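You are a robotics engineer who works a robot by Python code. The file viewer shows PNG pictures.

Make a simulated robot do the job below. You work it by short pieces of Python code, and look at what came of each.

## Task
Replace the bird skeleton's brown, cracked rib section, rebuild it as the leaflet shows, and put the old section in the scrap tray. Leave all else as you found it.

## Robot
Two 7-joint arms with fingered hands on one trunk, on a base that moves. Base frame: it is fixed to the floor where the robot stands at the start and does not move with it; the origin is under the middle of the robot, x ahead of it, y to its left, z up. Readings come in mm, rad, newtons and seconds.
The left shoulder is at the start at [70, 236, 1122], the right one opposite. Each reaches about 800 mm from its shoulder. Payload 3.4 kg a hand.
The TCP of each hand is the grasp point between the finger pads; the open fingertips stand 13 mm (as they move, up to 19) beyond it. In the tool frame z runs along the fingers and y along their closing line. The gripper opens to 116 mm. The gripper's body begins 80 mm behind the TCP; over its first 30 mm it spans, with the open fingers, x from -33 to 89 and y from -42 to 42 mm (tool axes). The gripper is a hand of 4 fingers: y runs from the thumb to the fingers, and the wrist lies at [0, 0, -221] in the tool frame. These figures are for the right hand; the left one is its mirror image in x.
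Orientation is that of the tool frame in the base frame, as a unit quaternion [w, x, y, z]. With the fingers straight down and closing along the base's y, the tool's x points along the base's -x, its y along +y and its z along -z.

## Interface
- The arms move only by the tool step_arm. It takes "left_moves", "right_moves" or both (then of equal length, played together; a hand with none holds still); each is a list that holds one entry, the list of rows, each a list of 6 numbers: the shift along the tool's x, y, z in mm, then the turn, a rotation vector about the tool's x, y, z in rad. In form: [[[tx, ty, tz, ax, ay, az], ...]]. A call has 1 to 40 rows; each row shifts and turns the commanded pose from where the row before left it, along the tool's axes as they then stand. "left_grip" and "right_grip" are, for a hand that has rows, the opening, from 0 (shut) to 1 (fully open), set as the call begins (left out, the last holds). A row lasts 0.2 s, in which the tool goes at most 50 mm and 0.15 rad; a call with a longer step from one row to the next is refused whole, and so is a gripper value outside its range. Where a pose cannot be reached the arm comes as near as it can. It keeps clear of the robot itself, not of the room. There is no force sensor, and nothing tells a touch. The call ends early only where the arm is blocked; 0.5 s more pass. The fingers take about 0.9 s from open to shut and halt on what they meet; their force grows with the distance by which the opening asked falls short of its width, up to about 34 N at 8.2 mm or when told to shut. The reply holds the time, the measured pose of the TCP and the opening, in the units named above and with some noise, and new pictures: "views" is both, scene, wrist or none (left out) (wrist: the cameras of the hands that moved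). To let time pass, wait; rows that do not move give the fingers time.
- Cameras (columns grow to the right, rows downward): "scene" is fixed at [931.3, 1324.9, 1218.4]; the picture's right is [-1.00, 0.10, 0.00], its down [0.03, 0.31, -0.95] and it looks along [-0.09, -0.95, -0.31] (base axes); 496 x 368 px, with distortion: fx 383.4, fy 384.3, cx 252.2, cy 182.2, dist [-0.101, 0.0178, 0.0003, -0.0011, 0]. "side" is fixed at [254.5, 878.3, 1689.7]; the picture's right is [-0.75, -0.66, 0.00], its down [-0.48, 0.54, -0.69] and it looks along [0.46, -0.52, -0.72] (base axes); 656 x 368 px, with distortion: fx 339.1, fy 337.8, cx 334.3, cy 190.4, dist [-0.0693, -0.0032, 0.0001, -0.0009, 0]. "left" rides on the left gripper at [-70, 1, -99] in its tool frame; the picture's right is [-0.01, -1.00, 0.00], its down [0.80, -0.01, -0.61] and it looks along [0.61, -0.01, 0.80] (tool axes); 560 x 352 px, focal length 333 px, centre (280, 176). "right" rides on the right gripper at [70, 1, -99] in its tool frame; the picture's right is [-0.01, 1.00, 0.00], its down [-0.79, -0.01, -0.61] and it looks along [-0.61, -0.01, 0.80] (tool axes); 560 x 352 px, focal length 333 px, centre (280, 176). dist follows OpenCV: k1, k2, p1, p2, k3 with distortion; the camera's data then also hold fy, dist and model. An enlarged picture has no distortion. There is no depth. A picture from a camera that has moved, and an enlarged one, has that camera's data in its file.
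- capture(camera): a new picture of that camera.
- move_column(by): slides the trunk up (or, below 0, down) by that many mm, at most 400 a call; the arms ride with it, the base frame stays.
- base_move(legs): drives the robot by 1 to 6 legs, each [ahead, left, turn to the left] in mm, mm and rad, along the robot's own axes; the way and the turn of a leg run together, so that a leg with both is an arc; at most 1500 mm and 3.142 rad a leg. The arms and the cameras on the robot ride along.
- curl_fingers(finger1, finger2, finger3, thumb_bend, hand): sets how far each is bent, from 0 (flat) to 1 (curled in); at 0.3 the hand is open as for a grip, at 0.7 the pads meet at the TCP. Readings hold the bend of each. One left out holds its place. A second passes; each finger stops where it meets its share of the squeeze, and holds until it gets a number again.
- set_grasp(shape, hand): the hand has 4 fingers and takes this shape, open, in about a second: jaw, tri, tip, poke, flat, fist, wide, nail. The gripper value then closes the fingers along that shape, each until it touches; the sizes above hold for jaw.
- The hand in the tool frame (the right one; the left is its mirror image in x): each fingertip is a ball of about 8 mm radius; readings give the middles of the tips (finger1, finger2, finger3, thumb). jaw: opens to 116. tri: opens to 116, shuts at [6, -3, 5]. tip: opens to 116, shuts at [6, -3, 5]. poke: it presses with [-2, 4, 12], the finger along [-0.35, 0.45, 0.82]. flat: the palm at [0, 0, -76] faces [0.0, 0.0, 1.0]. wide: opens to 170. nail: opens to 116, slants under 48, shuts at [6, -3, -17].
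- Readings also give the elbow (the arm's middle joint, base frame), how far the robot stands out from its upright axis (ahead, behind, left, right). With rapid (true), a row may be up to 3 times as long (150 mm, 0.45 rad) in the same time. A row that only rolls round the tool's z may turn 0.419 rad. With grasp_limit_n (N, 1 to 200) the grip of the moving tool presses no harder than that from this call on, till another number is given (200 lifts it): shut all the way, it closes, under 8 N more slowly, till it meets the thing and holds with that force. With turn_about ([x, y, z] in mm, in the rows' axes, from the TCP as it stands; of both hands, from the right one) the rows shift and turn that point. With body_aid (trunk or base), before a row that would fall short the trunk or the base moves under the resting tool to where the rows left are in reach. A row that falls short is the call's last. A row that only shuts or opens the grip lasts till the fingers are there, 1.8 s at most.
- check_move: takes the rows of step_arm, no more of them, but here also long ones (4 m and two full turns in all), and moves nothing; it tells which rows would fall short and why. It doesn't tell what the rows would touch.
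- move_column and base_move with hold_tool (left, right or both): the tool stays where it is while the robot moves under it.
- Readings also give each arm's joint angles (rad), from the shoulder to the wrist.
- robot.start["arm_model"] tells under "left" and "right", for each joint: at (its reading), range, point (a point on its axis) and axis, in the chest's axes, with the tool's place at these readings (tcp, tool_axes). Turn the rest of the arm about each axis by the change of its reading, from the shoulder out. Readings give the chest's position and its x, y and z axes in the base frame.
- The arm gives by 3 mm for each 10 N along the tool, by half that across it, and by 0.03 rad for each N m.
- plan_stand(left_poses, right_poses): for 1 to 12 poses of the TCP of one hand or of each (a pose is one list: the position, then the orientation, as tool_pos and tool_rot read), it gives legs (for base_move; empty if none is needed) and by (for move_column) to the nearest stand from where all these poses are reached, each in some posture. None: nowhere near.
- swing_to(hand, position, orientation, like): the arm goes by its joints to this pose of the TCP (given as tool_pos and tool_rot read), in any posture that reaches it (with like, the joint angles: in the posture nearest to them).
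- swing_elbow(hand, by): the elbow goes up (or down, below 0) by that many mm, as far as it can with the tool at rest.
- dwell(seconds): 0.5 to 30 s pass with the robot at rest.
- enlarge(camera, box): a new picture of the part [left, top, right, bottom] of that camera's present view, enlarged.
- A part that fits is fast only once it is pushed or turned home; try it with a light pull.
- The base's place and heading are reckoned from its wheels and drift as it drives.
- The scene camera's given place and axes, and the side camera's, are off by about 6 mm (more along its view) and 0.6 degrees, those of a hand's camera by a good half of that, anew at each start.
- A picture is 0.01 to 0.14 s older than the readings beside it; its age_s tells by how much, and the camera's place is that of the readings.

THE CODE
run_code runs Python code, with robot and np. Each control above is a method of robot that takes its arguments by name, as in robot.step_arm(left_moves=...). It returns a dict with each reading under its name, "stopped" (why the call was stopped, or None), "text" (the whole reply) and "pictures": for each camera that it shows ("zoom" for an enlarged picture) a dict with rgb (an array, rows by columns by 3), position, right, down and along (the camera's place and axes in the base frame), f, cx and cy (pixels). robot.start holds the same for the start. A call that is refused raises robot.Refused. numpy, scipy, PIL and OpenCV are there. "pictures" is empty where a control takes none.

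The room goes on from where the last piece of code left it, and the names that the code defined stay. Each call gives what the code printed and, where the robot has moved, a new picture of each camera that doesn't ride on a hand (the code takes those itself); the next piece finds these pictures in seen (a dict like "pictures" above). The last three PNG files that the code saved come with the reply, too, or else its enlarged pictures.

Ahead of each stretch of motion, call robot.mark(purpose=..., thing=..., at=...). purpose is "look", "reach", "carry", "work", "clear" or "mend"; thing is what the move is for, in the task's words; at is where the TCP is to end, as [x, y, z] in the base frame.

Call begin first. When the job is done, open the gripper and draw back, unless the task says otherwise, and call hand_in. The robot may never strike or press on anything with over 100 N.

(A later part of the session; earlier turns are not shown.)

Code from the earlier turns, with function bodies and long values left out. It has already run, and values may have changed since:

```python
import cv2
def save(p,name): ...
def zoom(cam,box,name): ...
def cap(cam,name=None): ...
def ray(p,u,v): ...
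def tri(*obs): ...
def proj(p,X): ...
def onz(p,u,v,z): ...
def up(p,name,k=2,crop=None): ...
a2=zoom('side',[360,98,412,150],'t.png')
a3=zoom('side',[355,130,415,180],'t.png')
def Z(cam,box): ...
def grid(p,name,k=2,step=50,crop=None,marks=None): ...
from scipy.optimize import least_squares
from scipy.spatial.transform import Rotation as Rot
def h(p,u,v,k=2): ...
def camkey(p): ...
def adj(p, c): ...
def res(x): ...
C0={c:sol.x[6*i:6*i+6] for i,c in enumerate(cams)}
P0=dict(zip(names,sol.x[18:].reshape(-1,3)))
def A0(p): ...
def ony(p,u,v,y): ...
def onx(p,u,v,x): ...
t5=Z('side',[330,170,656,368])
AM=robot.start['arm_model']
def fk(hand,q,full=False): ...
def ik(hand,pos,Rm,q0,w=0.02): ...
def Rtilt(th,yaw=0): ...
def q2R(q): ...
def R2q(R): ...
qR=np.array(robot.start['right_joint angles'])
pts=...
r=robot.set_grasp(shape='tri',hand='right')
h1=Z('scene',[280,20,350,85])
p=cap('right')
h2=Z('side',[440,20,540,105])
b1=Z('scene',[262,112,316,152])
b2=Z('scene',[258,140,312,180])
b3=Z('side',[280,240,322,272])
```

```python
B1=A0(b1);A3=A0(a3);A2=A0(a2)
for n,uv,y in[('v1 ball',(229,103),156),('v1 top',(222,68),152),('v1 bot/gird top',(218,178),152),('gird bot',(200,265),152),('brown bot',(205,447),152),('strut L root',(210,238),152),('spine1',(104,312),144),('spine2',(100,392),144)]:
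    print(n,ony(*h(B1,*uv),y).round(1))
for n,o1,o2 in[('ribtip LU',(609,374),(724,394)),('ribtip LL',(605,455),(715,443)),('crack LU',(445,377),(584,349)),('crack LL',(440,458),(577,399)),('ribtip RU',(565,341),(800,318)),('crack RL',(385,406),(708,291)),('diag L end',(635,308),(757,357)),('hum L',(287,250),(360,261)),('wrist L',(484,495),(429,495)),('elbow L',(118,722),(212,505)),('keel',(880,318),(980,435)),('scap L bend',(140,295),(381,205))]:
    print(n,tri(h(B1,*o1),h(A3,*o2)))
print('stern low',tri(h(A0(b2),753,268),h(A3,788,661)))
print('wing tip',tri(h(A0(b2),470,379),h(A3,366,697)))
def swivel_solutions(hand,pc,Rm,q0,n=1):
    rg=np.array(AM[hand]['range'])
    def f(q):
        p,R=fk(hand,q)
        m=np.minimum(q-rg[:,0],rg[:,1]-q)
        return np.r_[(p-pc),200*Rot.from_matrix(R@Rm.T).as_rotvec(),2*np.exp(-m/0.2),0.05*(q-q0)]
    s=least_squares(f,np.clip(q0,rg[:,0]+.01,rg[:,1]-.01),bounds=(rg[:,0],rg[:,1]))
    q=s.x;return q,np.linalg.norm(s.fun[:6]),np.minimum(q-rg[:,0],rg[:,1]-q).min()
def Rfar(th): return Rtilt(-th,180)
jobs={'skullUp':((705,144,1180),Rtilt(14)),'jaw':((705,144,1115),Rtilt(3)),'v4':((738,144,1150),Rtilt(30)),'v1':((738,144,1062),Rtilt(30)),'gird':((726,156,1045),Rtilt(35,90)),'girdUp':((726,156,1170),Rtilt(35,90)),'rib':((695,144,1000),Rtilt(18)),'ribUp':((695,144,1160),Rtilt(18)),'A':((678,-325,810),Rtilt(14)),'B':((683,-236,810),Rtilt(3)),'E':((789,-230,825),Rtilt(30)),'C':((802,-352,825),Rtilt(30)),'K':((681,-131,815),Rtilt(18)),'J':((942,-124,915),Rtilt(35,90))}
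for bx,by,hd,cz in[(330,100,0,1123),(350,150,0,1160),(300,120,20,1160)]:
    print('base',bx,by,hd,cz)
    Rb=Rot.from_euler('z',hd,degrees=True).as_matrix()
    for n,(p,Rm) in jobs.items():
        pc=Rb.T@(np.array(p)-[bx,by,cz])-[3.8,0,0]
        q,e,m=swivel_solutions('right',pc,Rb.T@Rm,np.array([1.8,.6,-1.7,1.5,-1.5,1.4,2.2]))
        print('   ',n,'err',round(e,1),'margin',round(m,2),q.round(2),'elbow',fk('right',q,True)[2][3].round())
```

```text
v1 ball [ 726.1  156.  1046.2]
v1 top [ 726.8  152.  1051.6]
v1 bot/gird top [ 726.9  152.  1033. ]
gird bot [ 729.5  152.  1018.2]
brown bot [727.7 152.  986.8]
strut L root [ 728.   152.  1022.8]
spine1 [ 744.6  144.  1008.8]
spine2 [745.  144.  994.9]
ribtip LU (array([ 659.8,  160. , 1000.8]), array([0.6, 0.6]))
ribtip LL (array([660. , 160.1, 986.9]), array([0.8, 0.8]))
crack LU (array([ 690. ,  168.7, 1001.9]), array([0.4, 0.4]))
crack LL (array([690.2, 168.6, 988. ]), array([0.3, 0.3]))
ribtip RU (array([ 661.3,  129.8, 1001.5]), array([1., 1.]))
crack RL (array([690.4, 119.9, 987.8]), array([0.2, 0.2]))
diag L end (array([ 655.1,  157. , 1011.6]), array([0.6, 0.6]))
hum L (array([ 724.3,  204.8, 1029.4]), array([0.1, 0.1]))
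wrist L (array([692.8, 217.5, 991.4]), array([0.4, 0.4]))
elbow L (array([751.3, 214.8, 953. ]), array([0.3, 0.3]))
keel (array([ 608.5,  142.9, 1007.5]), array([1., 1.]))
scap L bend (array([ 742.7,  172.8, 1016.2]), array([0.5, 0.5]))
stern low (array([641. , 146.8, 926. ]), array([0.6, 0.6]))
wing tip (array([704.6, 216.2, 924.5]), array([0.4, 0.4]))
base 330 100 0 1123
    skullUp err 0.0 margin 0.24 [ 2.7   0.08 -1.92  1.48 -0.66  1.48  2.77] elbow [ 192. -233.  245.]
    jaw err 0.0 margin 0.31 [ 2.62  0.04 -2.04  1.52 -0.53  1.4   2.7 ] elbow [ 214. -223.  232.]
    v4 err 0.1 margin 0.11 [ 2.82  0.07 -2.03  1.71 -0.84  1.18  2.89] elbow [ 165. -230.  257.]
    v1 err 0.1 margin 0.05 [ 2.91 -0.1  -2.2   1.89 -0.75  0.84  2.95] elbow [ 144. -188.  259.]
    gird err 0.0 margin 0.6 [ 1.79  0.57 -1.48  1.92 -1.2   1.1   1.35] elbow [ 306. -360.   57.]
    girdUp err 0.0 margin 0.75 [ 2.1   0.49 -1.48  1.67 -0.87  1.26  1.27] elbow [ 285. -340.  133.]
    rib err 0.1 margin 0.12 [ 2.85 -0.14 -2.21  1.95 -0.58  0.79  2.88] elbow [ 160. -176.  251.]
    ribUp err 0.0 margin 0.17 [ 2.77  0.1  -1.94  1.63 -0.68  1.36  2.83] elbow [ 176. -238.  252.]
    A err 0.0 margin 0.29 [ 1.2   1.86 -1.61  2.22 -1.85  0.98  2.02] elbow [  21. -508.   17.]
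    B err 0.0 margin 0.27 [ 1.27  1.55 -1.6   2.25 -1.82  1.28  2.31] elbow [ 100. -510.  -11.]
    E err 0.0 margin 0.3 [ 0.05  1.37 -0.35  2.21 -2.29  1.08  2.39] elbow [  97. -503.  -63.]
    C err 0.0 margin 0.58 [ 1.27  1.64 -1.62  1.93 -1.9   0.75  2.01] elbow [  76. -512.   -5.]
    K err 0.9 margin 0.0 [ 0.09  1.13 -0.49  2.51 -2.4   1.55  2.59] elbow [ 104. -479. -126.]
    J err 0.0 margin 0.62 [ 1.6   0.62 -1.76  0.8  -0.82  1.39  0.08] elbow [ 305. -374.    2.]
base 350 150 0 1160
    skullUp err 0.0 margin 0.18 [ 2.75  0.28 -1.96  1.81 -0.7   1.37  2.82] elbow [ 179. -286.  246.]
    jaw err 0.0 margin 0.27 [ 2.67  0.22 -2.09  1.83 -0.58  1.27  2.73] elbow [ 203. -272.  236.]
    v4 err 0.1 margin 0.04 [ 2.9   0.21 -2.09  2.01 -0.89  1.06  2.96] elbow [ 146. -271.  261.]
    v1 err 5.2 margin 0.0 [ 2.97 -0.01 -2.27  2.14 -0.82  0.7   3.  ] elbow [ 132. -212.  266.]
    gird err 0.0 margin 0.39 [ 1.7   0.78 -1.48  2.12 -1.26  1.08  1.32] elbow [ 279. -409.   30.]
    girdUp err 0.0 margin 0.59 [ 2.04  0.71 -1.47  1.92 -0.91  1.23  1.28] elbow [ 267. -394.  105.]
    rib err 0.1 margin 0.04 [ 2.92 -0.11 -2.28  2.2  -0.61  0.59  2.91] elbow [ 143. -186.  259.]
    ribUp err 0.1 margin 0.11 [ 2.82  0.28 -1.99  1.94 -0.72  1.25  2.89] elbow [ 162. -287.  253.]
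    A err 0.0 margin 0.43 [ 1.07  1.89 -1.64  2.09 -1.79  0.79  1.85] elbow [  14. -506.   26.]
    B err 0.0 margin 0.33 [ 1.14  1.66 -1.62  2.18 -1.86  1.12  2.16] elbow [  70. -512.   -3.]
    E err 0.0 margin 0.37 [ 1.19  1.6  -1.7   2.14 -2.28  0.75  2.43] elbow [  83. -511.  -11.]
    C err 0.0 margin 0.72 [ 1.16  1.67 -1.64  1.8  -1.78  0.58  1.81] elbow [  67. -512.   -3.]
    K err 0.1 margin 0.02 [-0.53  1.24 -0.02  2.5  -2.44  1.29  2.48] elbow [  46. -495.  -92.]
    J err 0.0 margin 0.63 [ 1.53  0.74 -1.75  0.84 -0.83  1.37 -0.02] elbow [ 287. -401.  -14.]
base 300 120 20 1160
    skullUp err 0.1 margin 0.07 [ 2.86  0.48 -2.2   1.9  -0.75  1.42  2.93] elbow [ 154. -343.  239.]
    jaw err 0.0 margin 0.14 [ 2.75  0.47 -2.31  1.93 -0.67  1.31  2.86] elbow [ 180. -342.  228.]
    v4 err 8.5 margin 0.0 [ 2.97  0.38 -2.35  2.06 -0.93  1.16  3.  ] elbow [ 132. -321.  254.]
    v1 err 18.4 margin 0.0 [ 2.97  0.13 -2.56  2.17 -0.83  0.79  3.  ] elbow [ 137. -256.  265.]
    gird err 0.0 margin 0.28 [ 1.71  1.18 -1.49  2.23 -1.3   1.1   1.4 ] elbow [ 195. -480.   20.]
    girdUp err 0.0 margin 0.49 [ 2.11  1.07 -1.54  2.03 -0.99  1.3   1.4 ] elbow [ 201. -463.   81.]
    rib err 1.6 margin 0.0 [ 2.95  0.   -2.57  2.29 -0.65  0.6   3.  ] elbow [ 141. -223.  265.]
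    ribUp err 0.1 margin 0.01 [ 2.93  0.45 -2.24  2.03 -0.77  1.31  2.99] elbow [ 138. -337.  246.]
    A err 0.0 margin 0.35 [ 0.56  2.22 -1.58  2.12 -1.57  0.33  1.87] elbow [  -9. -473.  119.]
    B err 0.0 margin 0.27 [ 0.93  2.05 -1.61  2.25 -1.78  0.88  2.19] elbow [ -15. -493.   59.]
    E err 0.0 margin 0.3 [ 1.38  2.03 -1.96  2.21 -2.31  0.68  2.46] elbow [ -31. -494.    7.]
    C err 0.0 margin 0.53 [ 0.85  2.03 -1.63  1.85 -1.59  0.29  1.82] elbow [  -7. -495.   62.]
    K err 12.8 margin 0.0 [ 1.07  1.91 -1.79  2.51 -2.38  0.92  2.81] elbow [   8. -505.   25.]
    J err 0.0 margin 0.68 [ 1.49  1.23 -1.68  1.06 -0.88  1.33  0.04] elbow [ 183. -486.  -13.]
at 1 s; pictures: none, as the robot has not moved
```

```python
def tcp_for(pinch,Rm,off): return np.array(pinch,float)-Rm@np.array(off,float)
LOW=(-19,0,9);NEAR=(19,0,9)
jobs={'skull':((724,144,1146),Rfar(14),NEAR),'skullUp':((724,144,1190),Rfar(14),NEAR),'jaw':((720,144,1112),Rfar(3),NEAR),'v4':((725,144,1160),Rfar(38),LOW),'v1':((725,144,1045),Rfar(38),LOW),'gird':((726,144,1027),Rtilt(40,90),NEAR),'girdUp':((726,144,1160),Rtilt(40,90),NEAR),'rib':((706,144,1000),Rfar(50),LOW),'ribUp':((706,144,1160),Rfar(50),LOW),'A':((695,-325,830),Rfar(14),NEAR),'B':((696,-236,802),Rfar(3),NEAR),'E':((777,-230,807),Rfar(38),LOW),'C':((790,-352,807),Rfar(38),LOW),'F':((833,-140,807),Rfar(38),LOW),'K':((692,-131,807),Rfar(50),LOW),'J':((942,-136,899),Rtilt(40,90),NEAR)}
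for bx,by,hd,cz in[(330,60,0,1123),(340,90,0,1200),(320,40,0,1200)]:
    print('base',bx,by,hd,cz)
    Rb=Rot.from_euler('z',hd,degrees=True).as_matrix()
    for n,(p,Rm,off) in jobs.items():
        pc=Rb.T@(tcp_for(p,Rm,off)-[bx,by,cz])-[3.8,0,0]
        q,e,m=swivel_solutions('right',pc,Rb.T@Rm,np.array([1.8,.6,-1.7,1.5,-1.5,1.4,0]))
        pt=fk('right',q,True)[2]
        print('   ',n,'err',round(e,1),'margin',round(m,2),q.round(2),'elbow',pt[3].round(),'wrist',pt[5].round())
def rows_between(p0,R0,p1,R1,n=1):
    rows=[];rv=Rot.from_matrix(R0.T@R1).as_rotvec();R=R0.copy()
    for i in range(n):
        rows.append(list(R.T@(np.array(p1)-p0)/n)+list(rv/n));R=R@Rot.from_rotvec(rv/n).as_matrix()
    return rows
st=robot.start
p0=np.array(st['right_tool_pos']);R0_=q2R(st['right_tool_rot'])
r=robot.check_move(right_moves=[[[0,0,0,0,0,1.5]]]);print(r['text']);print(r.keys())
r=robot.check_move(right_moves=[[[0,0,0,0,0,-1.5],[0,0,0,0,0,-1.64]]]);print(r['text'])
```

```text
base 330 60 0 1123
    skull err 0.0 margin 0.41 [ 2.45  0.   -1.69  1.43 -0.92  1.56 -0.19] elbow [ 243. -210.  209.] wrist [316.  84. 242.]
    skullUp err 0.0 margin 0.37 [ 2.53 -0.03 -1.71  1.28 -0.84  1.64 -0.28] elbow [ 225. -200.  222.] wrist [316.  84. 286.]
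    jaw err 0.0 margin 0.38 [ 2.38 -0.02 -1.76  1.37 -0.79  1.56 -0.26] elbow [ 258. -204.  195.] wrist [355.  84. 218.]
    v4 err 0.0 margin 0.44 [ 2.47  0.04 -1.61  1.61 -1.33  1.53 -0.01] elbow [ 237. -219.  215.] wrist [264.  84. 230.]
    v1 err 0.0 margin 0.42 [ 2.28  0.02 -1.7   1.85 -1.56  1.44  0.25] elbow [ 277. -215.  176.] wrist [264.  84. 115.]
    gird err 0.0 margin 0.63 [ 1.8   0.5  -1.52  1.88 -1.2   0.97  1.37] elbow [ 314. -342.   59.] wrist [392. -50.  93.]
    girdUp err 0.0 margin 0.82 [ 2.08  0.42 -1.46  1.63 -0.88  1.17  1.3 ] elbow [ 293. -322.  131.] wrist [392. -50. 226.]
    rib err 0.0 margin 0.32 [ 2.22 -0.09 -1.74  2.03 -1.84  1.54  0.57] elbow [ 285. -186.  159.] wrist [208.  84.  40.]
    ribUp err 0.0 margin 0.44 [ 2.51  0.04 -1.56  1.8  -1.5   1.56  0.19] elbow [ 227. -219.  223.] wrist [208.  84. 200.]
    A err 0.0 margin 0.16 [ 1.18  1.85 -1.51  2.36 -1.87  1.07 -0.98] elbow [  24. -508.   19.] wrist [ 287. -385.  -74.]
    B err 0.0 margin 0.2 [ 1.32  1.46 -1.66  2.31 -1.86  1.31 -0.68] elbow [ 123. -506.  -17.] wrist [ 331. -296.  -92.]
    E err 0.0 margin 0.19 [ 0.83  1.44 -1.28  2.32 -2.58  0.98 -0.38] elbow [ 118. -505.  -36.] wrist [ 316. -290. -123.]
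    C err 0.0 margin 0.42 [ 1.22  1.67 -1.66  2.1  -2.26  0.63 -0.79] elbow [  67. -512.   -3.] wrist [ 329. -412. -123.]
    F err 0.0 margin 0.35 [ 1.57  0.99 -1.99  2.13 -2.52  1.06 -0.08] elbow [ 240. -451.  -12.] wrist [ 372. -200. -123.]
    K err 32.8 margin 0.0 [ 1.81  0.54 -2.57  2.51 -2.86  1.54  0.8 ] elbow [ 308. -365.   35.] wrist [ 213. -153. -163.]
    J err 0.0 margin 0.67 [ 1.57  0.61 -1.72  0.84 -0.77  1.34  0.1 ] elbow [ 308. -370.   -4.] wrist [ 608. -330.  -35.]
base 340 90 0 1200
    skull err 0.0 margin 0.54 [ 2.33  0.14 -1.71  1.77 -1.08  1.43 -0.02] elbow [ 269. -248.  186.] wrist [306.  54. 165.]
    skullUp err 0.0 margin 0.51 [ 2.41  0.14 -1.69  1.67 -0.98  1.5  -0.1 ] elbow [ 253. -246.  203.] wrist [306.  54. 209.]
    jaw err 0.0 margin 0.53 [ 2.24  0.13 -1.76  1.69 -0.96  1.42 -0.12] elbow [ 285. -244.  167.] wrist [345.  54. 141.]
    v4 err 0.0 margin 0.54 [ 2.38  0.14 -1.67  1.92 -1.46  1.45  0.19] elbow [ 258. -248.  198.] wrist [254.  54. 153.]
    v1 err 0.0 margin 0.46 [ 2.13  0.07 -1.79  2.05 -1.77  1.42  0.44] elbow [ 303. -229.  142.] wrist [254.  54.  38.]
    gird err 0.0 margin 0.48 [ 1.58  0.63 -1.53  2.04 -1.41  0.92  1.37] elbow [ 305. -374.    4.] wrist [382. -80.  16.]
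    girdUp err 0.0 margin 0.61 [ 1.93  0.59 -1.49  1.9  -1.03  1.05  1.33] elbow [ 293. -365.   89.] wrist [382. -80. 149.]
    rib err 0.0 margin 0.32 [ 2.02 -0.09 -1.88  2.17 -2.07  1.6   0.74] elbow [ 314. -187.  110.] wrist [198.  54. -37.]
    ribUp err 0.0 margin 0.43 [ 2.45  0.09 -1.64  2.08 -1.6   1.51  0.42] elbow [ 244. -234.  210.] wrist [198.  54. 123.]
    A err 0.0 margin 0.31 [ 1.01  1.79 -1.63  2.2  -2.02  0.81 -0.98] elbow [  40. -510.   15.] wrist [ 277. -415. -151.]
    B err 0.0 margin 0.33 [ 1.06  1.46 -1.65  2.18 -2.03  1.1  -0.73] elbow [ 117. -506.  -31.] wrist [ 321. -326. -169.]
    E err 0.1 margin 0.12 [-0.36  0.95 -0.12  2.16 -2.74  0.96 -0.9 ] elbow [  37. -457. -162.] wrist [ 306. -320. -200.]
    C err 0.0 margin 0.38 [ 1.11  1.59 -1.78  1.91 -2.48  0.4  -0.62] elbow [  86. -511.  -16.] wrist [ 319. -442. -200.]
    F err 0.1 margin 0.11 [ 1.37  1.01 -2.03  2.02 -2.75  0.92  0.  ] elbow [ 228. -456.  -45.] wrist [ 362. -230. -200.]
    K err 52.2 margin 0.0 [ 1.65  0.59 -2.57  2.41 -2.86  1.51  0.75] elbow [ 304. -376.   -5.] wrist [ 216. -160. -201.]
    J err 0.0 margin 0.71 [ 1.4   0.62 -1.67  0.77 -0.8   1.3  -0.04] elbow [ 302. -374.  -43.] wrist [ 598. -360. -112.]
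base 320 40 0 1200
    skull err 0.0 margin 0.36 [ 2.25 -0.04 -1.68  1.51 -1.12  1.48 -0.06] elbow [ 280. -197.  170.] wrist [326. 104. 165.]
    skullUp err 0.0 margin 0.34 [ 2.36 -0.06 -1.69  1.41 -1.01  1.53 -0.15] elbow [ 260. -193.  191.] wrist [326. 104. 209.]
    jaw err 0.0 margin 0.34 [ 2.14 -0.06 -1.71  1.42 -1.03  1.5  -0.14] elbow [ 297. -193.  144.] wrist [365. 104. 141.]
    v4 err 0.0 margin 0.37 [ 2.32 -0.04 -1.66  1.68 -1.49  1.47  0.14] elbow [ 267. -199.  185.] wrist [274. 104. 153.]
    v1 err 0.0 margin 0.33 [ 1.99 -0.07 -1.72  1.82 -1.84  1.5   0.34] elbow [ 316. -190.  107.] wrist [274. 104.  38.]
    gird err 0.0 margin 0.67 [ 1.59  0.43 -1.54  1.85 -1.42  0.91  1.38] elbow [ 327. -325.    5.] wrist [402. -30.  16.]
    girdUp err 0.0 margin 0.8 [ 1.93  0.39 -1.51  1.72 -1.05  1.03  1.32] elbow [ 313. -316.   95.] wrist [402. -30. 149.]
    rib err 0.0 margin 0.23 [ 1.85 -0.17 -1.82  1.94 -2.15  1.66  0.59] elbow [ 323. -162.   68.] wrist [218. 104. -37.]
    ribUp err 0.0 margin 0.33 [ 2.39 -0.07 -1.65  1.85 -1.64  1.51  0.36] elbow [ 253. -190.  197.] wrist [218. 104. 123.]
    A err 0.0 margin 0.27 [ 1.03  1.65 -1.62  2.24 -2.12  0.92 -0.79] elbow [  73. -512.   -5.] wrist [ 297. -365. -151.]
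    B err 0.0 margin 0.36 [ 1.13  1.28 -1.69  2.16 -2.05  1.17 -0.59] elbow [ 162. -491.  -48.] wrist [ 341. -276. -169.]
    E err 0.1 margin 0.05 [ 0.44  1.21 -1.05  2.14 -2.81  0.96 -0.38] elbow [ 131. -484. -104.] wrist [ 326. -270. -200.]
    C err 0.0 margin 0.38 [-0.31  1.11 -0.09  1.95 -2.48  0.78 -1.02] elbow [  57. -481. -127.] wrist [ 339. -392. -200.]
    F err 0.0 margin 0.19 [ 1.5   0.77 -2.15  1.92 -2.68  0.95  0.15] elbow [ 278. -411.  -31.] wrist [ 382. -180. -200.]
    K err 29.2 margin 0.0 [ 1.64  0.4  -2.57  2.33 -2.86  1.51  0.88] elbow [ 326. -328.   -5.] wrist [ 218. -135. -214.]
    J err 0.0 margin 0.58 [ 1.39  0.45 -1.64  0.62 -0.82  1.3  -0.01] elbow [ 321. -331.  -48.] wrist [ 618. -310. -112.]
right hand would fall short: row 1 (row 1: joint 3, 7 at its end (1 is at the shoulder); short by 2.0 mm and 0.384 rad; another posture of the arm reaches the last pose; with body_aid the robot looks for a place from which the rows are in reach)
right fingertips at the last pose, as now bent (base frame): [[620.0, -94.0, 1177.0], [623.0, -132.0, 1177.0], [491.0, -141.0, 1177.0], [489.0, -103.0, 1177.0]]
dict_keys(['stopped', 'text', 'right hand would fall short', 'right fingertips at the last pose, as now bent (base frame)', 'pictures'])
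every row is in reach
right fingertips at the last pose, as now bent (base frame): [[575.0, -183.0, 1177.0], [537.0, -183.0, 1177.0], [537.0, -51.0, 1177.0], [575.0, -51.0, 1177.0]]
at 1 s; pictures: scene, side
```

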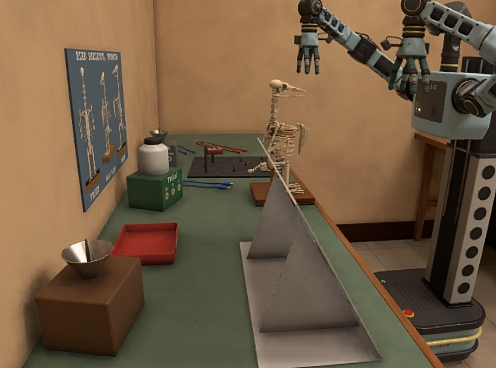

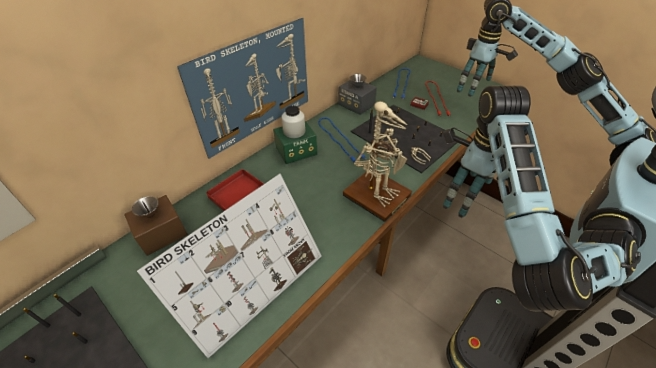

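```python
# analytic-like swivel scan by numeric IK, fast enough for a coarse search
def margins(hand,q):
    rg=np.array(AM[hand]['range']);return np.minimum(q-rg[:,0],rg[:,1]-q)
jobs={'skullUp':((724,144,1190),Rfar(14),NEAR),'v1':((725,144,1045),Rfar(35),LOW),'gird':((726,144,1027),Rtilt(40,90),NEAR),'rib':((704,144,1000),Rfar(47),LOW),'ribUp':((704,144,1160),Rfar(47),LOW),'A':((695,-325,802),Rfar(14),NEAR),'B':((696,-236,802),Rfar(3),NEAR),'E':((777,-230,807),Rfar(35),LOW),'K':((690,-131,807),Rfar(47),LOW),'J':((942,-136,899),Rtilt(40,90),NEAR)}
import itertools,time
t0=time.time();out=[]
for hd,sx,sy,cz in itertools.product((15,30,45),(390,),(-250,-320),(1100,1190)):
    Rb=Rot.from_euler('z',hd,degrees=True).as_matrix()
    b=np.array([sx,sy,0])-Rb@np.array([71,-237,0])
    ms={}
    for n,(p,Rm,off) in jobs.items():
        pc=Rb.T@(tcp_for(p,Rm,off)-[b[0],b[1],cz])-[3.8,0,0]
        q,e,m=swivel_solutions('right',pc,Rb.T@Rm,np.array([1.8,.6,-1.7,1.5,-1.5,1.4,0]))
        ms[n]=round(m,2) if e<1 else -round(e)
    print(hd,b[:2].round(),cz,{k:float(v) for k,v in ms.items()})
print(time.time()-t0)
```

```text
15 [260. -39.] 1100 {'skullUp': 0.14, 'v1': 0.38, 'gird': 0.87, 'rib': 0.34, 'ribUp': 0.33, 'A': 0.08, 'B': 0.19, 'E': 0.2, 'K': -9.0, 'J': 0.7}
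15 [260. -39.] 1190 {'skullUp': 0.32, 'v1': 0.4, 'gird': 0.82, 'rib': 0.32, 'ribUp': 0.35, 'A': 0.24, 'B': 0.33, 'E': 0.16, 'K': -2.0, 'J': 0.66}
15 [ 260. -109.] 1100 {'skullUp': -29.0, 'v1': 0.11, 'gird': 0.62, 'rib': 0.11, 'ribUp': 0.04, 'A': 0.04, 'B': 0.24, 'E': 0.26, 'K': 0.13, 'J': 0.76}
15 [ 260. -109.] 1190 {'skullUp': -5.0, 'v1': 0.14, 'gird': 0.65, 'rib': 0.11, 'ribUp': 0.1, 'A': 0.2, 'B': 0.38, 'E': 0.22, 'K': 0.16, 'J': 0.63}
30 [210. -80.] 1100 {'skullUp': 0.21, 'v1': 0.52, 'gird': 0.9, 'rib': 0.5, 'ribUp': 0.42, 'A': 0.08, 'B': 0.19, 'E': 0.2, 'K': -9.0, 'J': 0.7}
30 [210. -80.] 1190 {'skullUp': 0.42, 'v1': 0.56, 'gird': 0.82, 'rib': 0.49, 'ribUp': 0.48, 'A': 0.24, 'B': 0.33, 'E': 0.17, 'K': -4.0, 'J': 0.66}
30 [ 210. -150.] 1100 {'skullUp': -25.0, 'v1': 0.33, 'gird': 0.87, 'rib': 0.33, 'ribUp': 0.23, 'A': 0.04, 'B': 0.24, 'E': 0.26, 'K': 0.13, 'J': 0.76}
30 [ 210. -150.] 1190 {'skullUp': 0.14, 'v1': 0.38, 'gird': 0.91, 'rib': 0.34, 'ribUp': 0.31, 'A': 0.2, 'B': 0.37, 'E': 0.22, 'K': 0.15, 'J': 0.64}
45 [ 172. -133.] 1100 {'skullUp': 0.18, 'v1': 0.46, 'gird': 0.9, 'rib': 0.44, 'ribUp': 0.37, 'A': 0.08, 'B': 0.19, 'E': 0.2, 'K': -9.0, 'J': 0.69}
45 [ 172. -133.] 1190 {'skullUp': 0.37, 'v1': 0.51, 'gird': 0.82, 'rib': 0.45, 'ribUp': 0.42, 'A': 0.24, 'B': 0.33, 'E': 0.17, 'K': -5.0, 'J': 0.67}
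45 [ 172. -203.] 1100 {'skullUp': -25.0, 'v1': 0.46, 'gird': 0.93, 'rib': 0.45, 'ribUp': 0.36, 'A': 0.04, 'B': 0.24, 'E': 0.26, 'K': 0.13, 'J': 0.76}
45 [ 172. -203.] 1190 {'skullUp': 0.27, 'v1': 0.52, 'gird': 1.04, 'rib': 0.47, 'ribUp': 0.42, 'A': 0.2, 'B': 0.37, 'E': 0.23, 'K': 0.14, 'J': 0.64}
31.276455879211426
at 1 s; pictures: none, as the robot has not moved
```

```python
def virt(p,Rm,b,hd,cz):
    Rb=Rot.from_euler('z',hd,degrees=True).as_matrix()
    return Rb.T@(np.array(p,float)-[b[0],b[1],0])+[0,0,1123-cz],Rb.T@Rm
def vcheck(seq,b,hd,cz):
    p=np.array(robot.start['right_tool_pos']);R=q2R(robot.start['right_tool_rot'])
    rows=[[0,0,0,0,0,-1.4]];R=R@Rot.from_rotvec([0,0,-1.4]).as_matrix()
    for n in seq:
        pp,Rm,off=jobs[n]
        p1,R1=virt(tcp_for(pp,Rm,off),Rm,b,hd,cz)
        rows+=rows_between(p,R,p1,R1);p,R=p1,R1
    r=robot.check_move(right_moves=[[list(map(float,x)) for x in rows]])
    print(seq,'->',r['text'].split('\n')[0])
jobs.update({'skull':((724,144,1146),Rfar(14),NEAR),'mid':((724,-20,1150),Rfar(14),NEAR),'Aup':((695,-325,860),Rfar(14),NEAR),'Kup':((690,-131,870),Rfar(47),LOW),'midr':((704,-30,1160),Rfar(47),LOW),'girdUp':((726,144,1160),Rtilt(40,90),NEAR),'Jup':((942,-136,960),Rtilt(40,90),NEAR),'Jhi':((900,-100,1100),Rtilt(40,90),NEAR),'v4':((725,144,1160),Rfar(35),LOW),'Eup':((777,-230,860),Rfar(35),LOW),'C':((790,-352,807),Rfar(35),LOW),'F':((833,-140,807),Rfar(35),LOW),'D':((793,-291,807),Rfar(35),LOW)})
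for b,hd,cz in[((215,-125),28,1180),((215,-125),28,1123)]:
    print(b,hd,cz)
    vcheck(['skullUp','skull','skullUp','mid','Aup','A','Aup','mid','skullUp','B'],b,hd,cz)
    vcheck(['skullUp','v1','v4','Eup','E','D','C','F','Eup','v4'],b,hd,cz)
    vcheck(['skullUp','girdUp','gird','girdUp','Jhi','Jup','J','Jup','Kup','K','Kup','midr','ribUp','rib'],b,hd,cz)
```

```text
(215, -125) 28 1180
['skullUp', 'skull', 'skullUp', 'mid', 'Aup', 'A', 'Aup', 'mid', 'skullUp', 'B'] -> every row is in reach
['skullUp', 'v1', 'v4', 'Eup', 'E', 'D', 'C', 'F', 'Eup', 'v4'] -> every row is in reach
['skullUp', 'girdUp', 'gird', 'girdUp', 'Jhi', 'Jup', 'J', 'Jup', 'Kup', 'K', 'Kup', 'midr', 'ribUp', 'rib'] -> every row is in reach
(215, -125) 28 1123
['skullUp', 'skull', 'skullUp', 'mid', 'Aup', 'A', 'Aup', 'mid', 'skullUp', 'B'] -> right hand would fall short: row 2, 4, 10 (row 2: joint 3, 6 at its end (1 is at the shoulder); short by 69.0 mm and 0.698 rad; another posture of the arm reaches the last pose; with body_aid the robot looks for a place from which the rows are in reach)
['skullUp', 'v1', 'v4', 'Eup', 'E', 'D', 'C', 'F', 'Eup', 'v4'] -> right hand would fall short: row 2 (row 2: joint 3, 6 at its end (1 is at the shoulder); short by 69.0 mm and 0.698 rad; another posture of the arm reaches the last pose; with body_aid the robot looks for a place from which the rows are in reach)
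['skullUp', 'girdUp', 'gird', 'girdUp', 'Jhi', 'Jup', 'J', 'Jup', 'Kup', 'K', 'Kup', 'midr', 'ribUp', 'rib'] -> right hand would fall short: row 2, 3 (row 2: joint 3, 6 at its end (1 is at the shoulder); short by 69.0 mm and 0.698 rad; another posture of the arm reaches the last pose; with body_aid the robot looks for a place from which the rows are in reach)
at 1 s; pictures: scene, side
```

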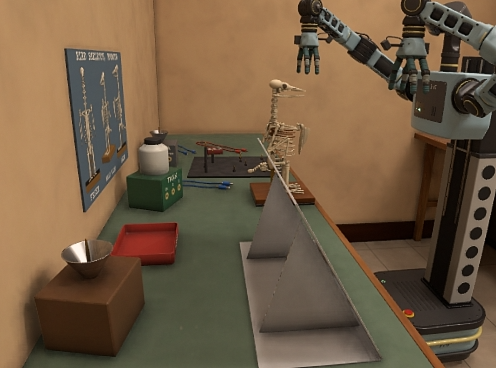

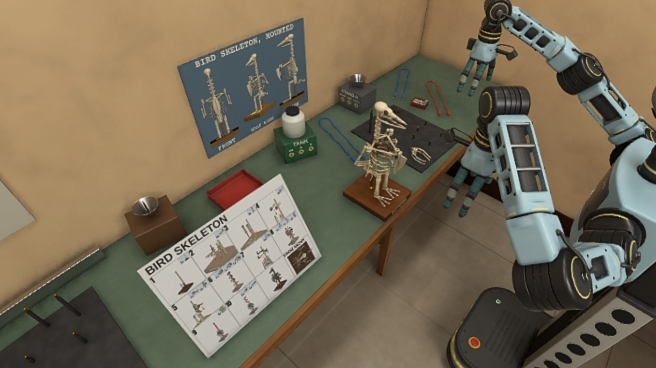

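```python
robot.mark(purpose='reach',thing='bird skeleton (stand at the bench)',at=[764,42,1246])
r=robot.move_column(by=65)
print(r['stopped'],r['right_tool_pos'],r['chest position'])
r=robot.base_move(legs=[[185,-169,0.489]])
print(r['text'])
```

```text
None [558.2, -114.9, 1247.9] [3.3, 1.7, 1187.4]
t: 4.7
left_tool_pos: [410.8, 318.5, 1214.7]
left_tool_rot: [0.0, -0.24, 0.971, -0.001]
left_finger_gap: 115.9
left_shape: jaw
left_bend: [0.3, 0.3, 0.3, 0.3]
left_fingertips: [[-18.4, 66.4, 4.3], [18.5, 65.5, 5.0], [19.4, -65.7, 5.4], [-18.5, -65.4, 4.4]]
left_joint angles: [2.471, 1.127, -1.81, 1.85, -1.021, 2.012, -0.77]
left_elbow: [143.5, 376.9, 1296.5]
right_tool_pos: [768.5, 39.9, 1246.5]
right_tool_rot: [-0.001, -0.24, 0.971, -0.001]
right_finger_gap: 116.0
right_shape: tri
right_bend: [0.3, 0.3, 0.3, 0.3]
right_fingertips: [[19.1, 65.9, 5.6], [-18.3, 66.1, 4.8], [-19.0, -65.8, 4.9], [19.6, -66.5, 5.1]]
right_joint angles: [2.135, 0.051, -1.709, 0.501, -1.196, 2.011, 2.065]
right_elbow: [593.0, -171.4, 1334.3]
trunk travel left (down, up): [-695.0, 245.0]
robot x, y, heading: [220.1, -117.8, 0.484]
stands out: [609.0, 263.0, 541.0, 294.0]
chest position: [223.2, -114.2, 1186.7]
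chest axes: [[0.8853, 0.465, -0.0038], [-0.465, 0.8853, -0.0005], [0.0031, 0.0022, 1.0]]
at 5 s; pictures: scene, side
```

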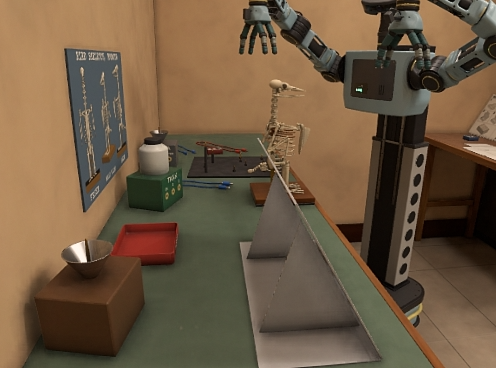

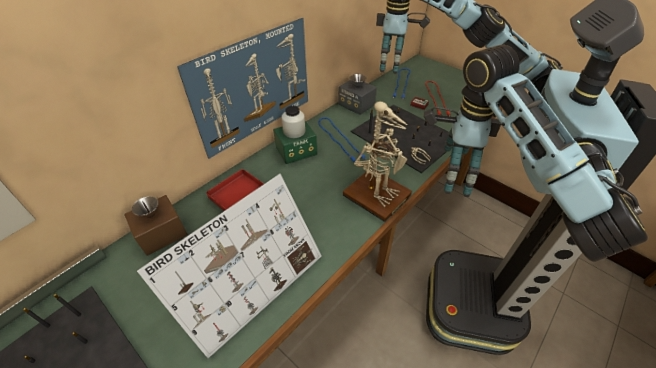

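```python
for i in range(4):
    r=robot.capture(camera='right');p=r['pictures']['right']
    print(r.get('t'),r.get('right_tool_pos'),r.get('right_tool_rot'),p['position'],p['along'],p['right'])
print(r.keys())
grid(p,'z1.png',2)
p=cap('left');grid(p,'z2.png',1)
```

```text
None None None [ 705.1    7.5 1345.8] [ 0.539  0.276 -0.796] [-0.457  0.89  -0.001]
None None None [ 705.1    7.5 1345.8] [ 0.539  0.276 -0.796] [-0.457  0.89  -0.001]
None None None [ 705.1    7.5 1345.8] [ 0.539  0.276 -0.796] [-0.457  0.89  -0.001]
None None None [ 705.1    7.5 1345.8] [ 0.539  0.276 -0.796] [-0.457  0.89  -0.001]
dict_keys(['stopped', 'text', 'taken', 'pictures'])
at 5 s; pictures: z1.png, z2.png
```

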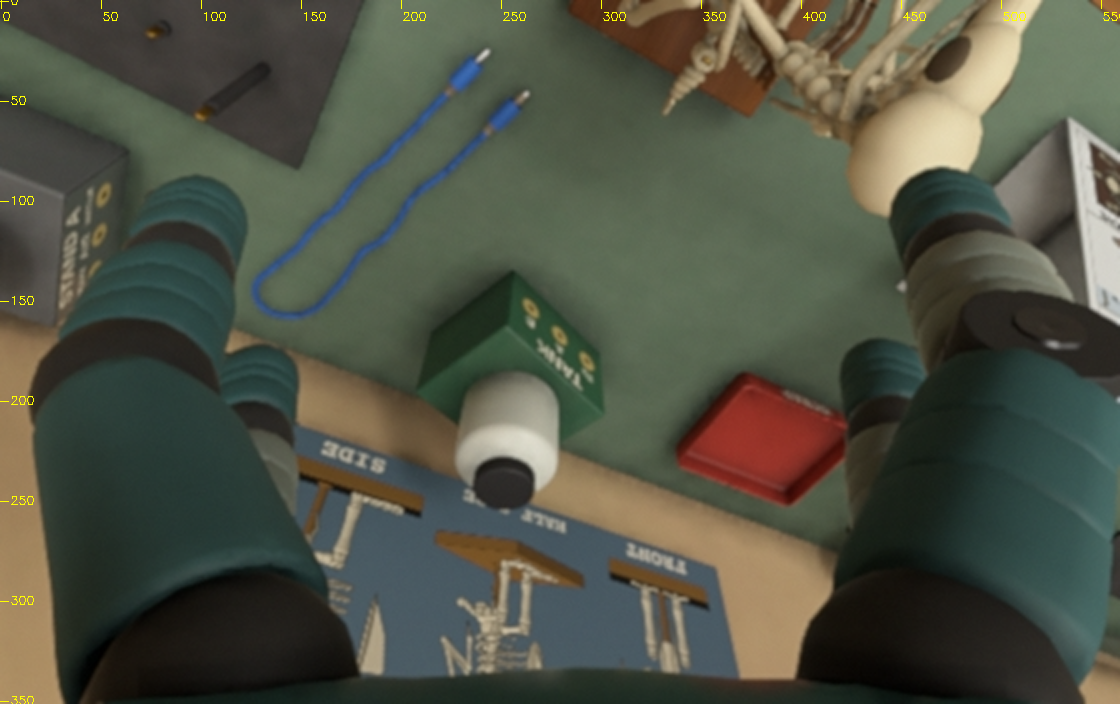

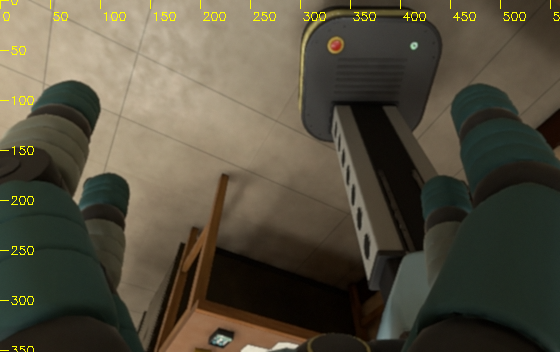

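```python
v1a=Z('right',[50,0,170,95]); grid(v1a,'z1.png',2,marks=[proj(adj(v1a,C0['right']),P0[n]) for n in('J','F','matFL')])
v1b=Z('right',[320,0,520,125]); grid(v1b,'z2.png',2,marks=[proj(adj(v1b,C0['right']),X) for X in(P0['tailpin'],(724,144,1146),(711.6,84,1037))])
f1=Z('scene',[225,0,308,62]); 
tp=np.array([768.5,39.9,1246.5]);tR=q2R([-0.001,-0.24,0.971,-0.001])
tips=np.array([[19,66,5],[-19,66,5],[-19,-66,5],[19,-66,5]])
grid(f1,'z3.png',2,marks=[proj(A0(f1),tp+tR@t) for t in tips])
```

```text
at 5 s; pictures: z1.png, z2.png, z3.png
```

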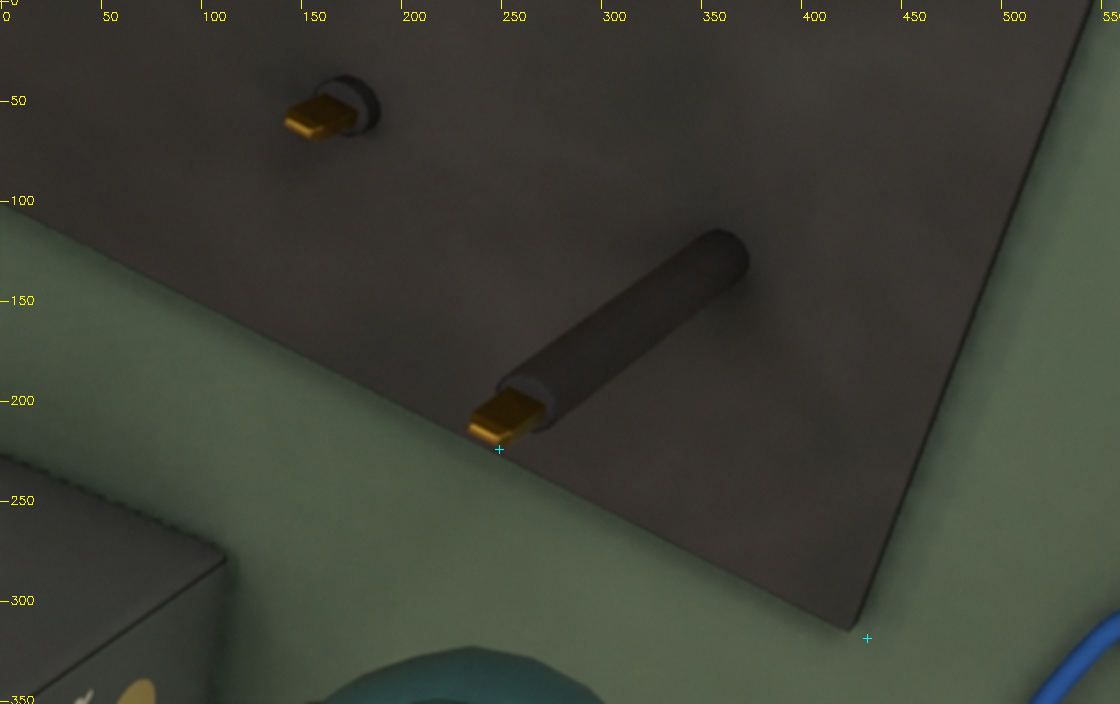

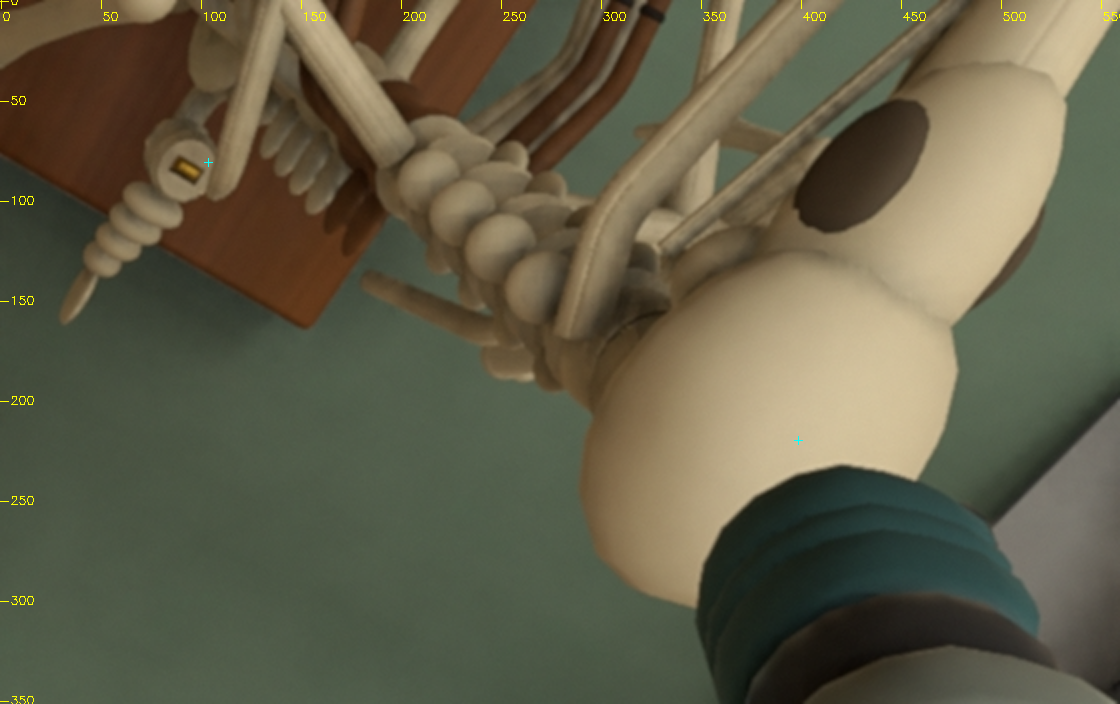

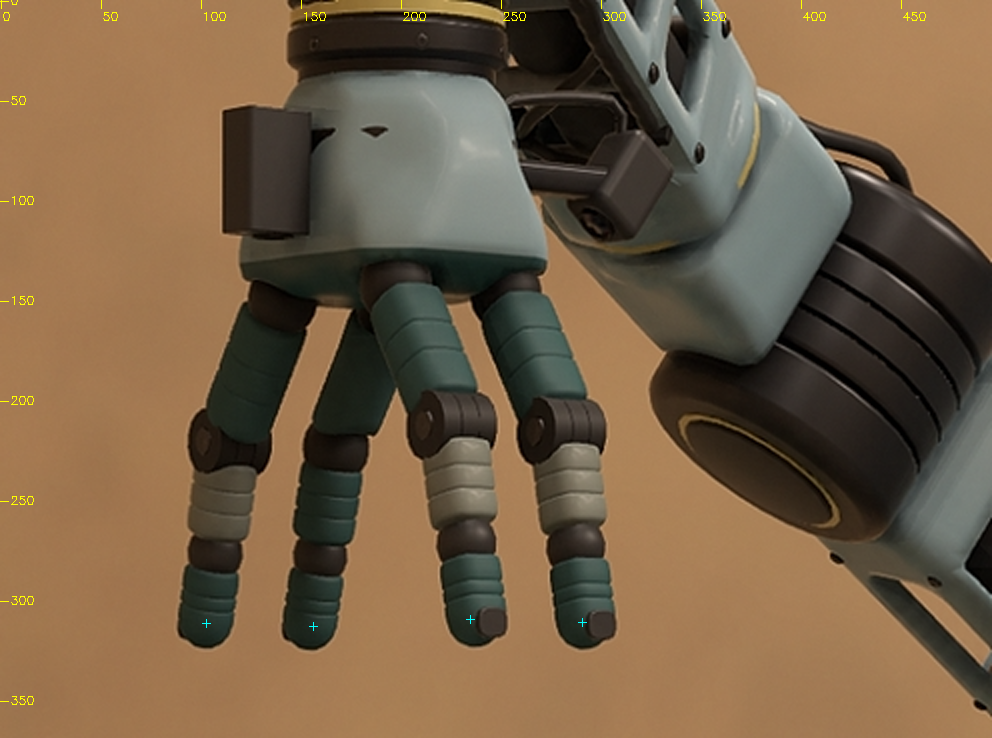

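```python
import pickle
CMD={'right':[np.array([768.5,39.9,1246.5]),Rtilt(0,np.degrees(0.4845))],'left':[np.array([410.8,318.5,1214.7]),Rtilt(0,np.degrees(0.4845))]}
LOG=[];LAST={}
def meas(r,hand): return np.array(r[hand+'_tool_pos'],float),q2R(r[hand+'_tool_rot'])
def plan_rows(hand,poses):
    p,R=CMD[hand];rows=[]
    for p1,R1 in poses:
        rows.append([float(x) for x in np.r_[R.T@(p1-p),Rot.from_matrix(R.T@R1).as_rotvec()]]);p,R=p1,R1
    return rows
def interp(p0,R0,way,vmax=40,wmax=0.13,ease=True,blend=0,nmin=1):
    # way: list of (p,R); constant-ish speed along the polyline, eased at both ends, corners rounded by blend mm
    P=[np.array(p0,float)]+[np.array(w[0],float) for w in way];Rs=[R0]+[w[1] for w in way]
    c=[max(np.linalg.norm(P[i+1]-P[i])/vmax,np.linalg.norm(Rot.from_matrix(Rs[i].T@Rs[i+1]).as_rotvec())/wmax,1e-6) for i in range(len(way))]
    S=np.r_[0,np.cumsum(c)];T=S[-1]
    def at(s):
        s=min(max(s,0),T);i=min(np.searchsorted(S,s,side='right')-1,len(c)-1);f=(s-S[i])/c[i]
        return P[i]+(P[i+1]-P[i])*f,Rs[i]@Rot.from_rotvec(f*Rot.from_matrix(Rs[i].T@Rs[i+1]).as_rotvec()).as_matrix()
    if ease and T>1.5:
        n=max(int(np.ceil(T+1.4)),nmin);w=np.ones(n);w[0]=w[-1]=0.45
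        if n>3:w[1]=w[-2]=0.85
    else:
        n=max(int(np.ceil(T-1e-6)),nmin);w=np.ones(n)
    ss=np.cumsum(w)/w.sum()*T;out=[]
    for s in ss:
        p,R=at(s)
        if blend:
            b=min(blend/vmax,s,T-s)
            if b>1e-6:p=np.mean([at(s+d)[0] for d in np.linspace(-b,b,9)],axis=0)
        out.append((p,R))
    return out
def send(plans,grip=None,limit=None,show=True):
    kw={}
    n=max(len(v) for v in plans.values())
    for hnd,poses in plans.items():
        poses=poses+[poses[-1]]*(n-len(poses));plans[hnd]=poses
        kw[hnd+'_moves']=[plan_rows(hnd,poses)]
        if grip and hnd in grip: kw[hnd+'_grip']=float(grip[hnd])
    if limit: kw['grasp_limit_n']=limit
    r=robot.step_arm(views='wrist',**kw)
    for hnd,poses in plans.items():
        CMD[hnd]=[poses[-1][0].copy(),poses[-1][1].copy()]
        p,R=meas(r,hnd);LAST[hnd]=r
        if show: print(hnd,'t',r['t'],'n',n,'stop',r['stopped'],'pos',p,'dpos',(p-CMD[hnd][0]).round(1),'drot(deg)',np.degrees(Rot.from_matrix(R@CMD[hnd][1].T).as_rotvec()).round(2),'gap',r[hnd+'_finger_gap'],'q',np.array(r[hnd+'_joint angles']).round(2),'chest z',r['chest position'][2])
    extra=[l for l in r['text'].split('\n') if 'short' in l or 'block' in l]
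    if extra: print(extra)
    LOG.append((r,{k:[v[0].copy(),v[1].copy()] for k,v in CMD.items()}))
    return r
def go(hand,way,grip=None,limit=None,check=True,**k):
    poses=interp(*CMD[hand],way,**k)
    if check:
        c=robot.check_move(**{hand+'_moves':[plan_rows(hand,poses)]})
        if 'every row is in reach' not in c['text']:
            print('NOT MOVED:',c['text']);return None
    return send({hand:poses},None if grip is None else {hand:grip},limit)
robot.mark(purpose='reach',thing='skull',at=[704,140,1205])
robot.set_grasp(shape='jaw',hand='right')
pre=tcp_for((724,140,1205),Rfar(14),NEAR);Rpre=Rfar(14)
p0,R0_=CMD['right'];f=0.6
midp=p0+(pre-p0)*f;midR=R0_@Rot.from_rotvec(f*Rot.from_matrix(R0_.T@Rpre).as_rotvec()).as_matrix()
print(Rot.from_matrix(R0_.T@Rpre).as_rotvec())
r=go('right',[(midp,midR)],grip=0.8)
if r:
    p=r['pictures']['right'];grid(p,'z1.png',2);print(p['position'],p['age_s']);q=cap('right');print(q['position'],q['age_s'])
```

```text
[ 0.324  0.08  -2.64 ]
right t 9.8 n 14 stop None pos [ 726.4   98.1 1223.5] dpos [-3.  -1.9 -0.6] drot(deg) [-0.26  0.   -0.01] gap 93.2 q [ 2.17 -0.09 -1.82  0.62 -1.17  1.92  0.65] chest z 1187.7
[ 742.8   45.8 1331.5] 0.039
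[ 742.8   45.8 1331.5] 0.039
at 10 s; pictures: scene, side, z1.png
```

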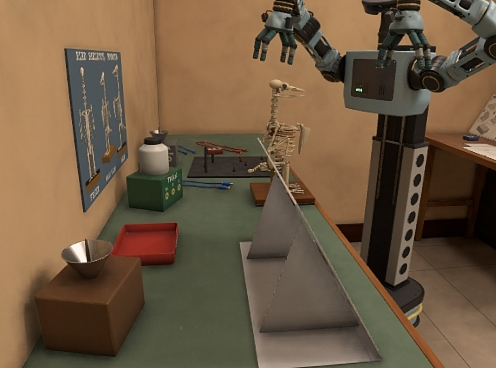

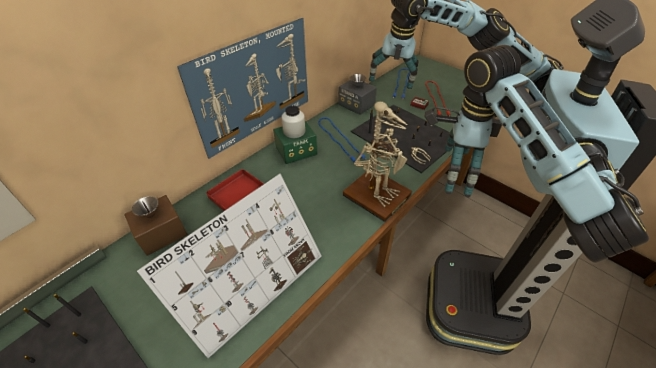

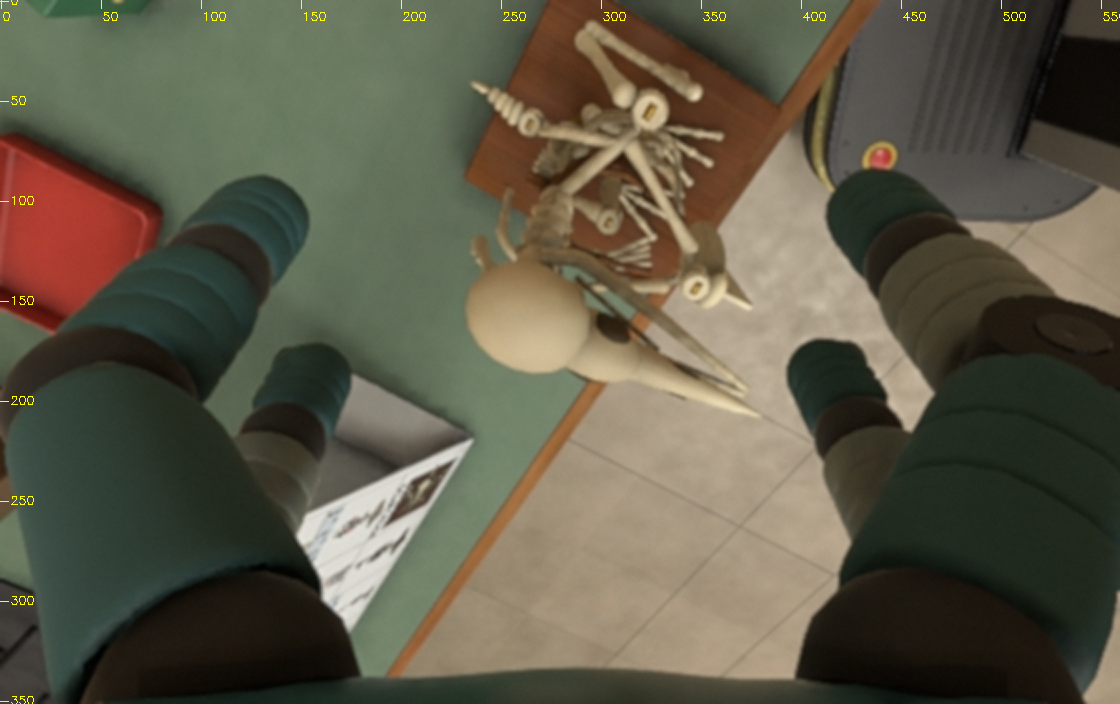

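```python
def mosaic(cam,box=None,k=4):
    base=cap(cam);H,W=base['rgb'].shape[:2]
    if box is None: box=[0,0,W,H]
    f=base['f']*k;cx=(base['cx']-box[0]+.5)*k-.5;cy=(base['cy']-box[1]+.5)*k-.5
    ow,oh=(box[2]-box[0])*k,(box[3]-box[1])*k
    out=np.zeros((oh,ow,3),np.float32);wt=np.zeros((oh,ow),np.float32)
    tw,th=W//k,H//k
    nx=int(np.ceil((box[2]-box[0]-6)/(tw-6)));ny=int(np.ceil((box[3]-box[1]-6)/(th-6)))
    for x in np.linspace(box[0],max(box[2]-tw,box[0]),max(nx,1)):
        for y in np.linspace(box[1],max(box[3]-th,box[1]),max(ny,1)):
            x0,y0=int(min(x,W-tw)),int(min(y,H-th))
            z=Z(cam,[x0,y0,x0+tw,y0+th]);s=f/z['f']
            M=np.array([[s,0,cx-s*z['cx']],[0,s,cy-s*z['cy']]])
            hh,ww=z['rgb'].shape[:2]
            w=np.minimum.outer(np.minimum(np.arange(hh)+1,hh-np.arange(hh)),np.minimum(np.arange(ww)+1,ww-np.arange(ww))).clip(0,12).astype(np.float32)
            w2=cv2.warpAffine(w,M,(ow,oh));out+=cv2.warpAffine(z['rgb'].astype(np.float32),M,(ow,oh),flags=cv2.INTER_CUBIC,borderMode=cv2.BORDER_REPLICATE)*w2[...,None];wt+=w2
    m=dict(base);m.update(rgb=(out/np.maximum(wt,1e-6)[...,None]).clip(0,255).astype(np.uint8),f=f,cx=cx,cy=cy,cam=cam);m.pop('dist',None)
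    if cam in LAST: m['tool']=meas(LAST[cam],cam);m['cmd']=[x.copy() for x in CMD[cam]];m['q']=np.array(LAST[cam][cam+'_joint angles']);m['reading']=LAST[cam]
    return m
V={}
t0=time.time();V['v2']=mosaic('right',[200,0,440,230],4);print(time.time()-t0)
grid(V['v2'],'z1.png',1,step=100)
def camintool(m):
    p,R=m['tool'];return R.T@(np.array(m['position'])-p),R.T@np.array(m['along']),R.T@np.array(m['right'])
print(camintool(V['v2']))
```

```text
3.168731927871704
(array([ 70.203,   1.548, -98.678]), array([-0.608, -0.005,  0.794]), array([-0.011,  1.   , -0.002]))
at 10 s; pictures: z1.png
```

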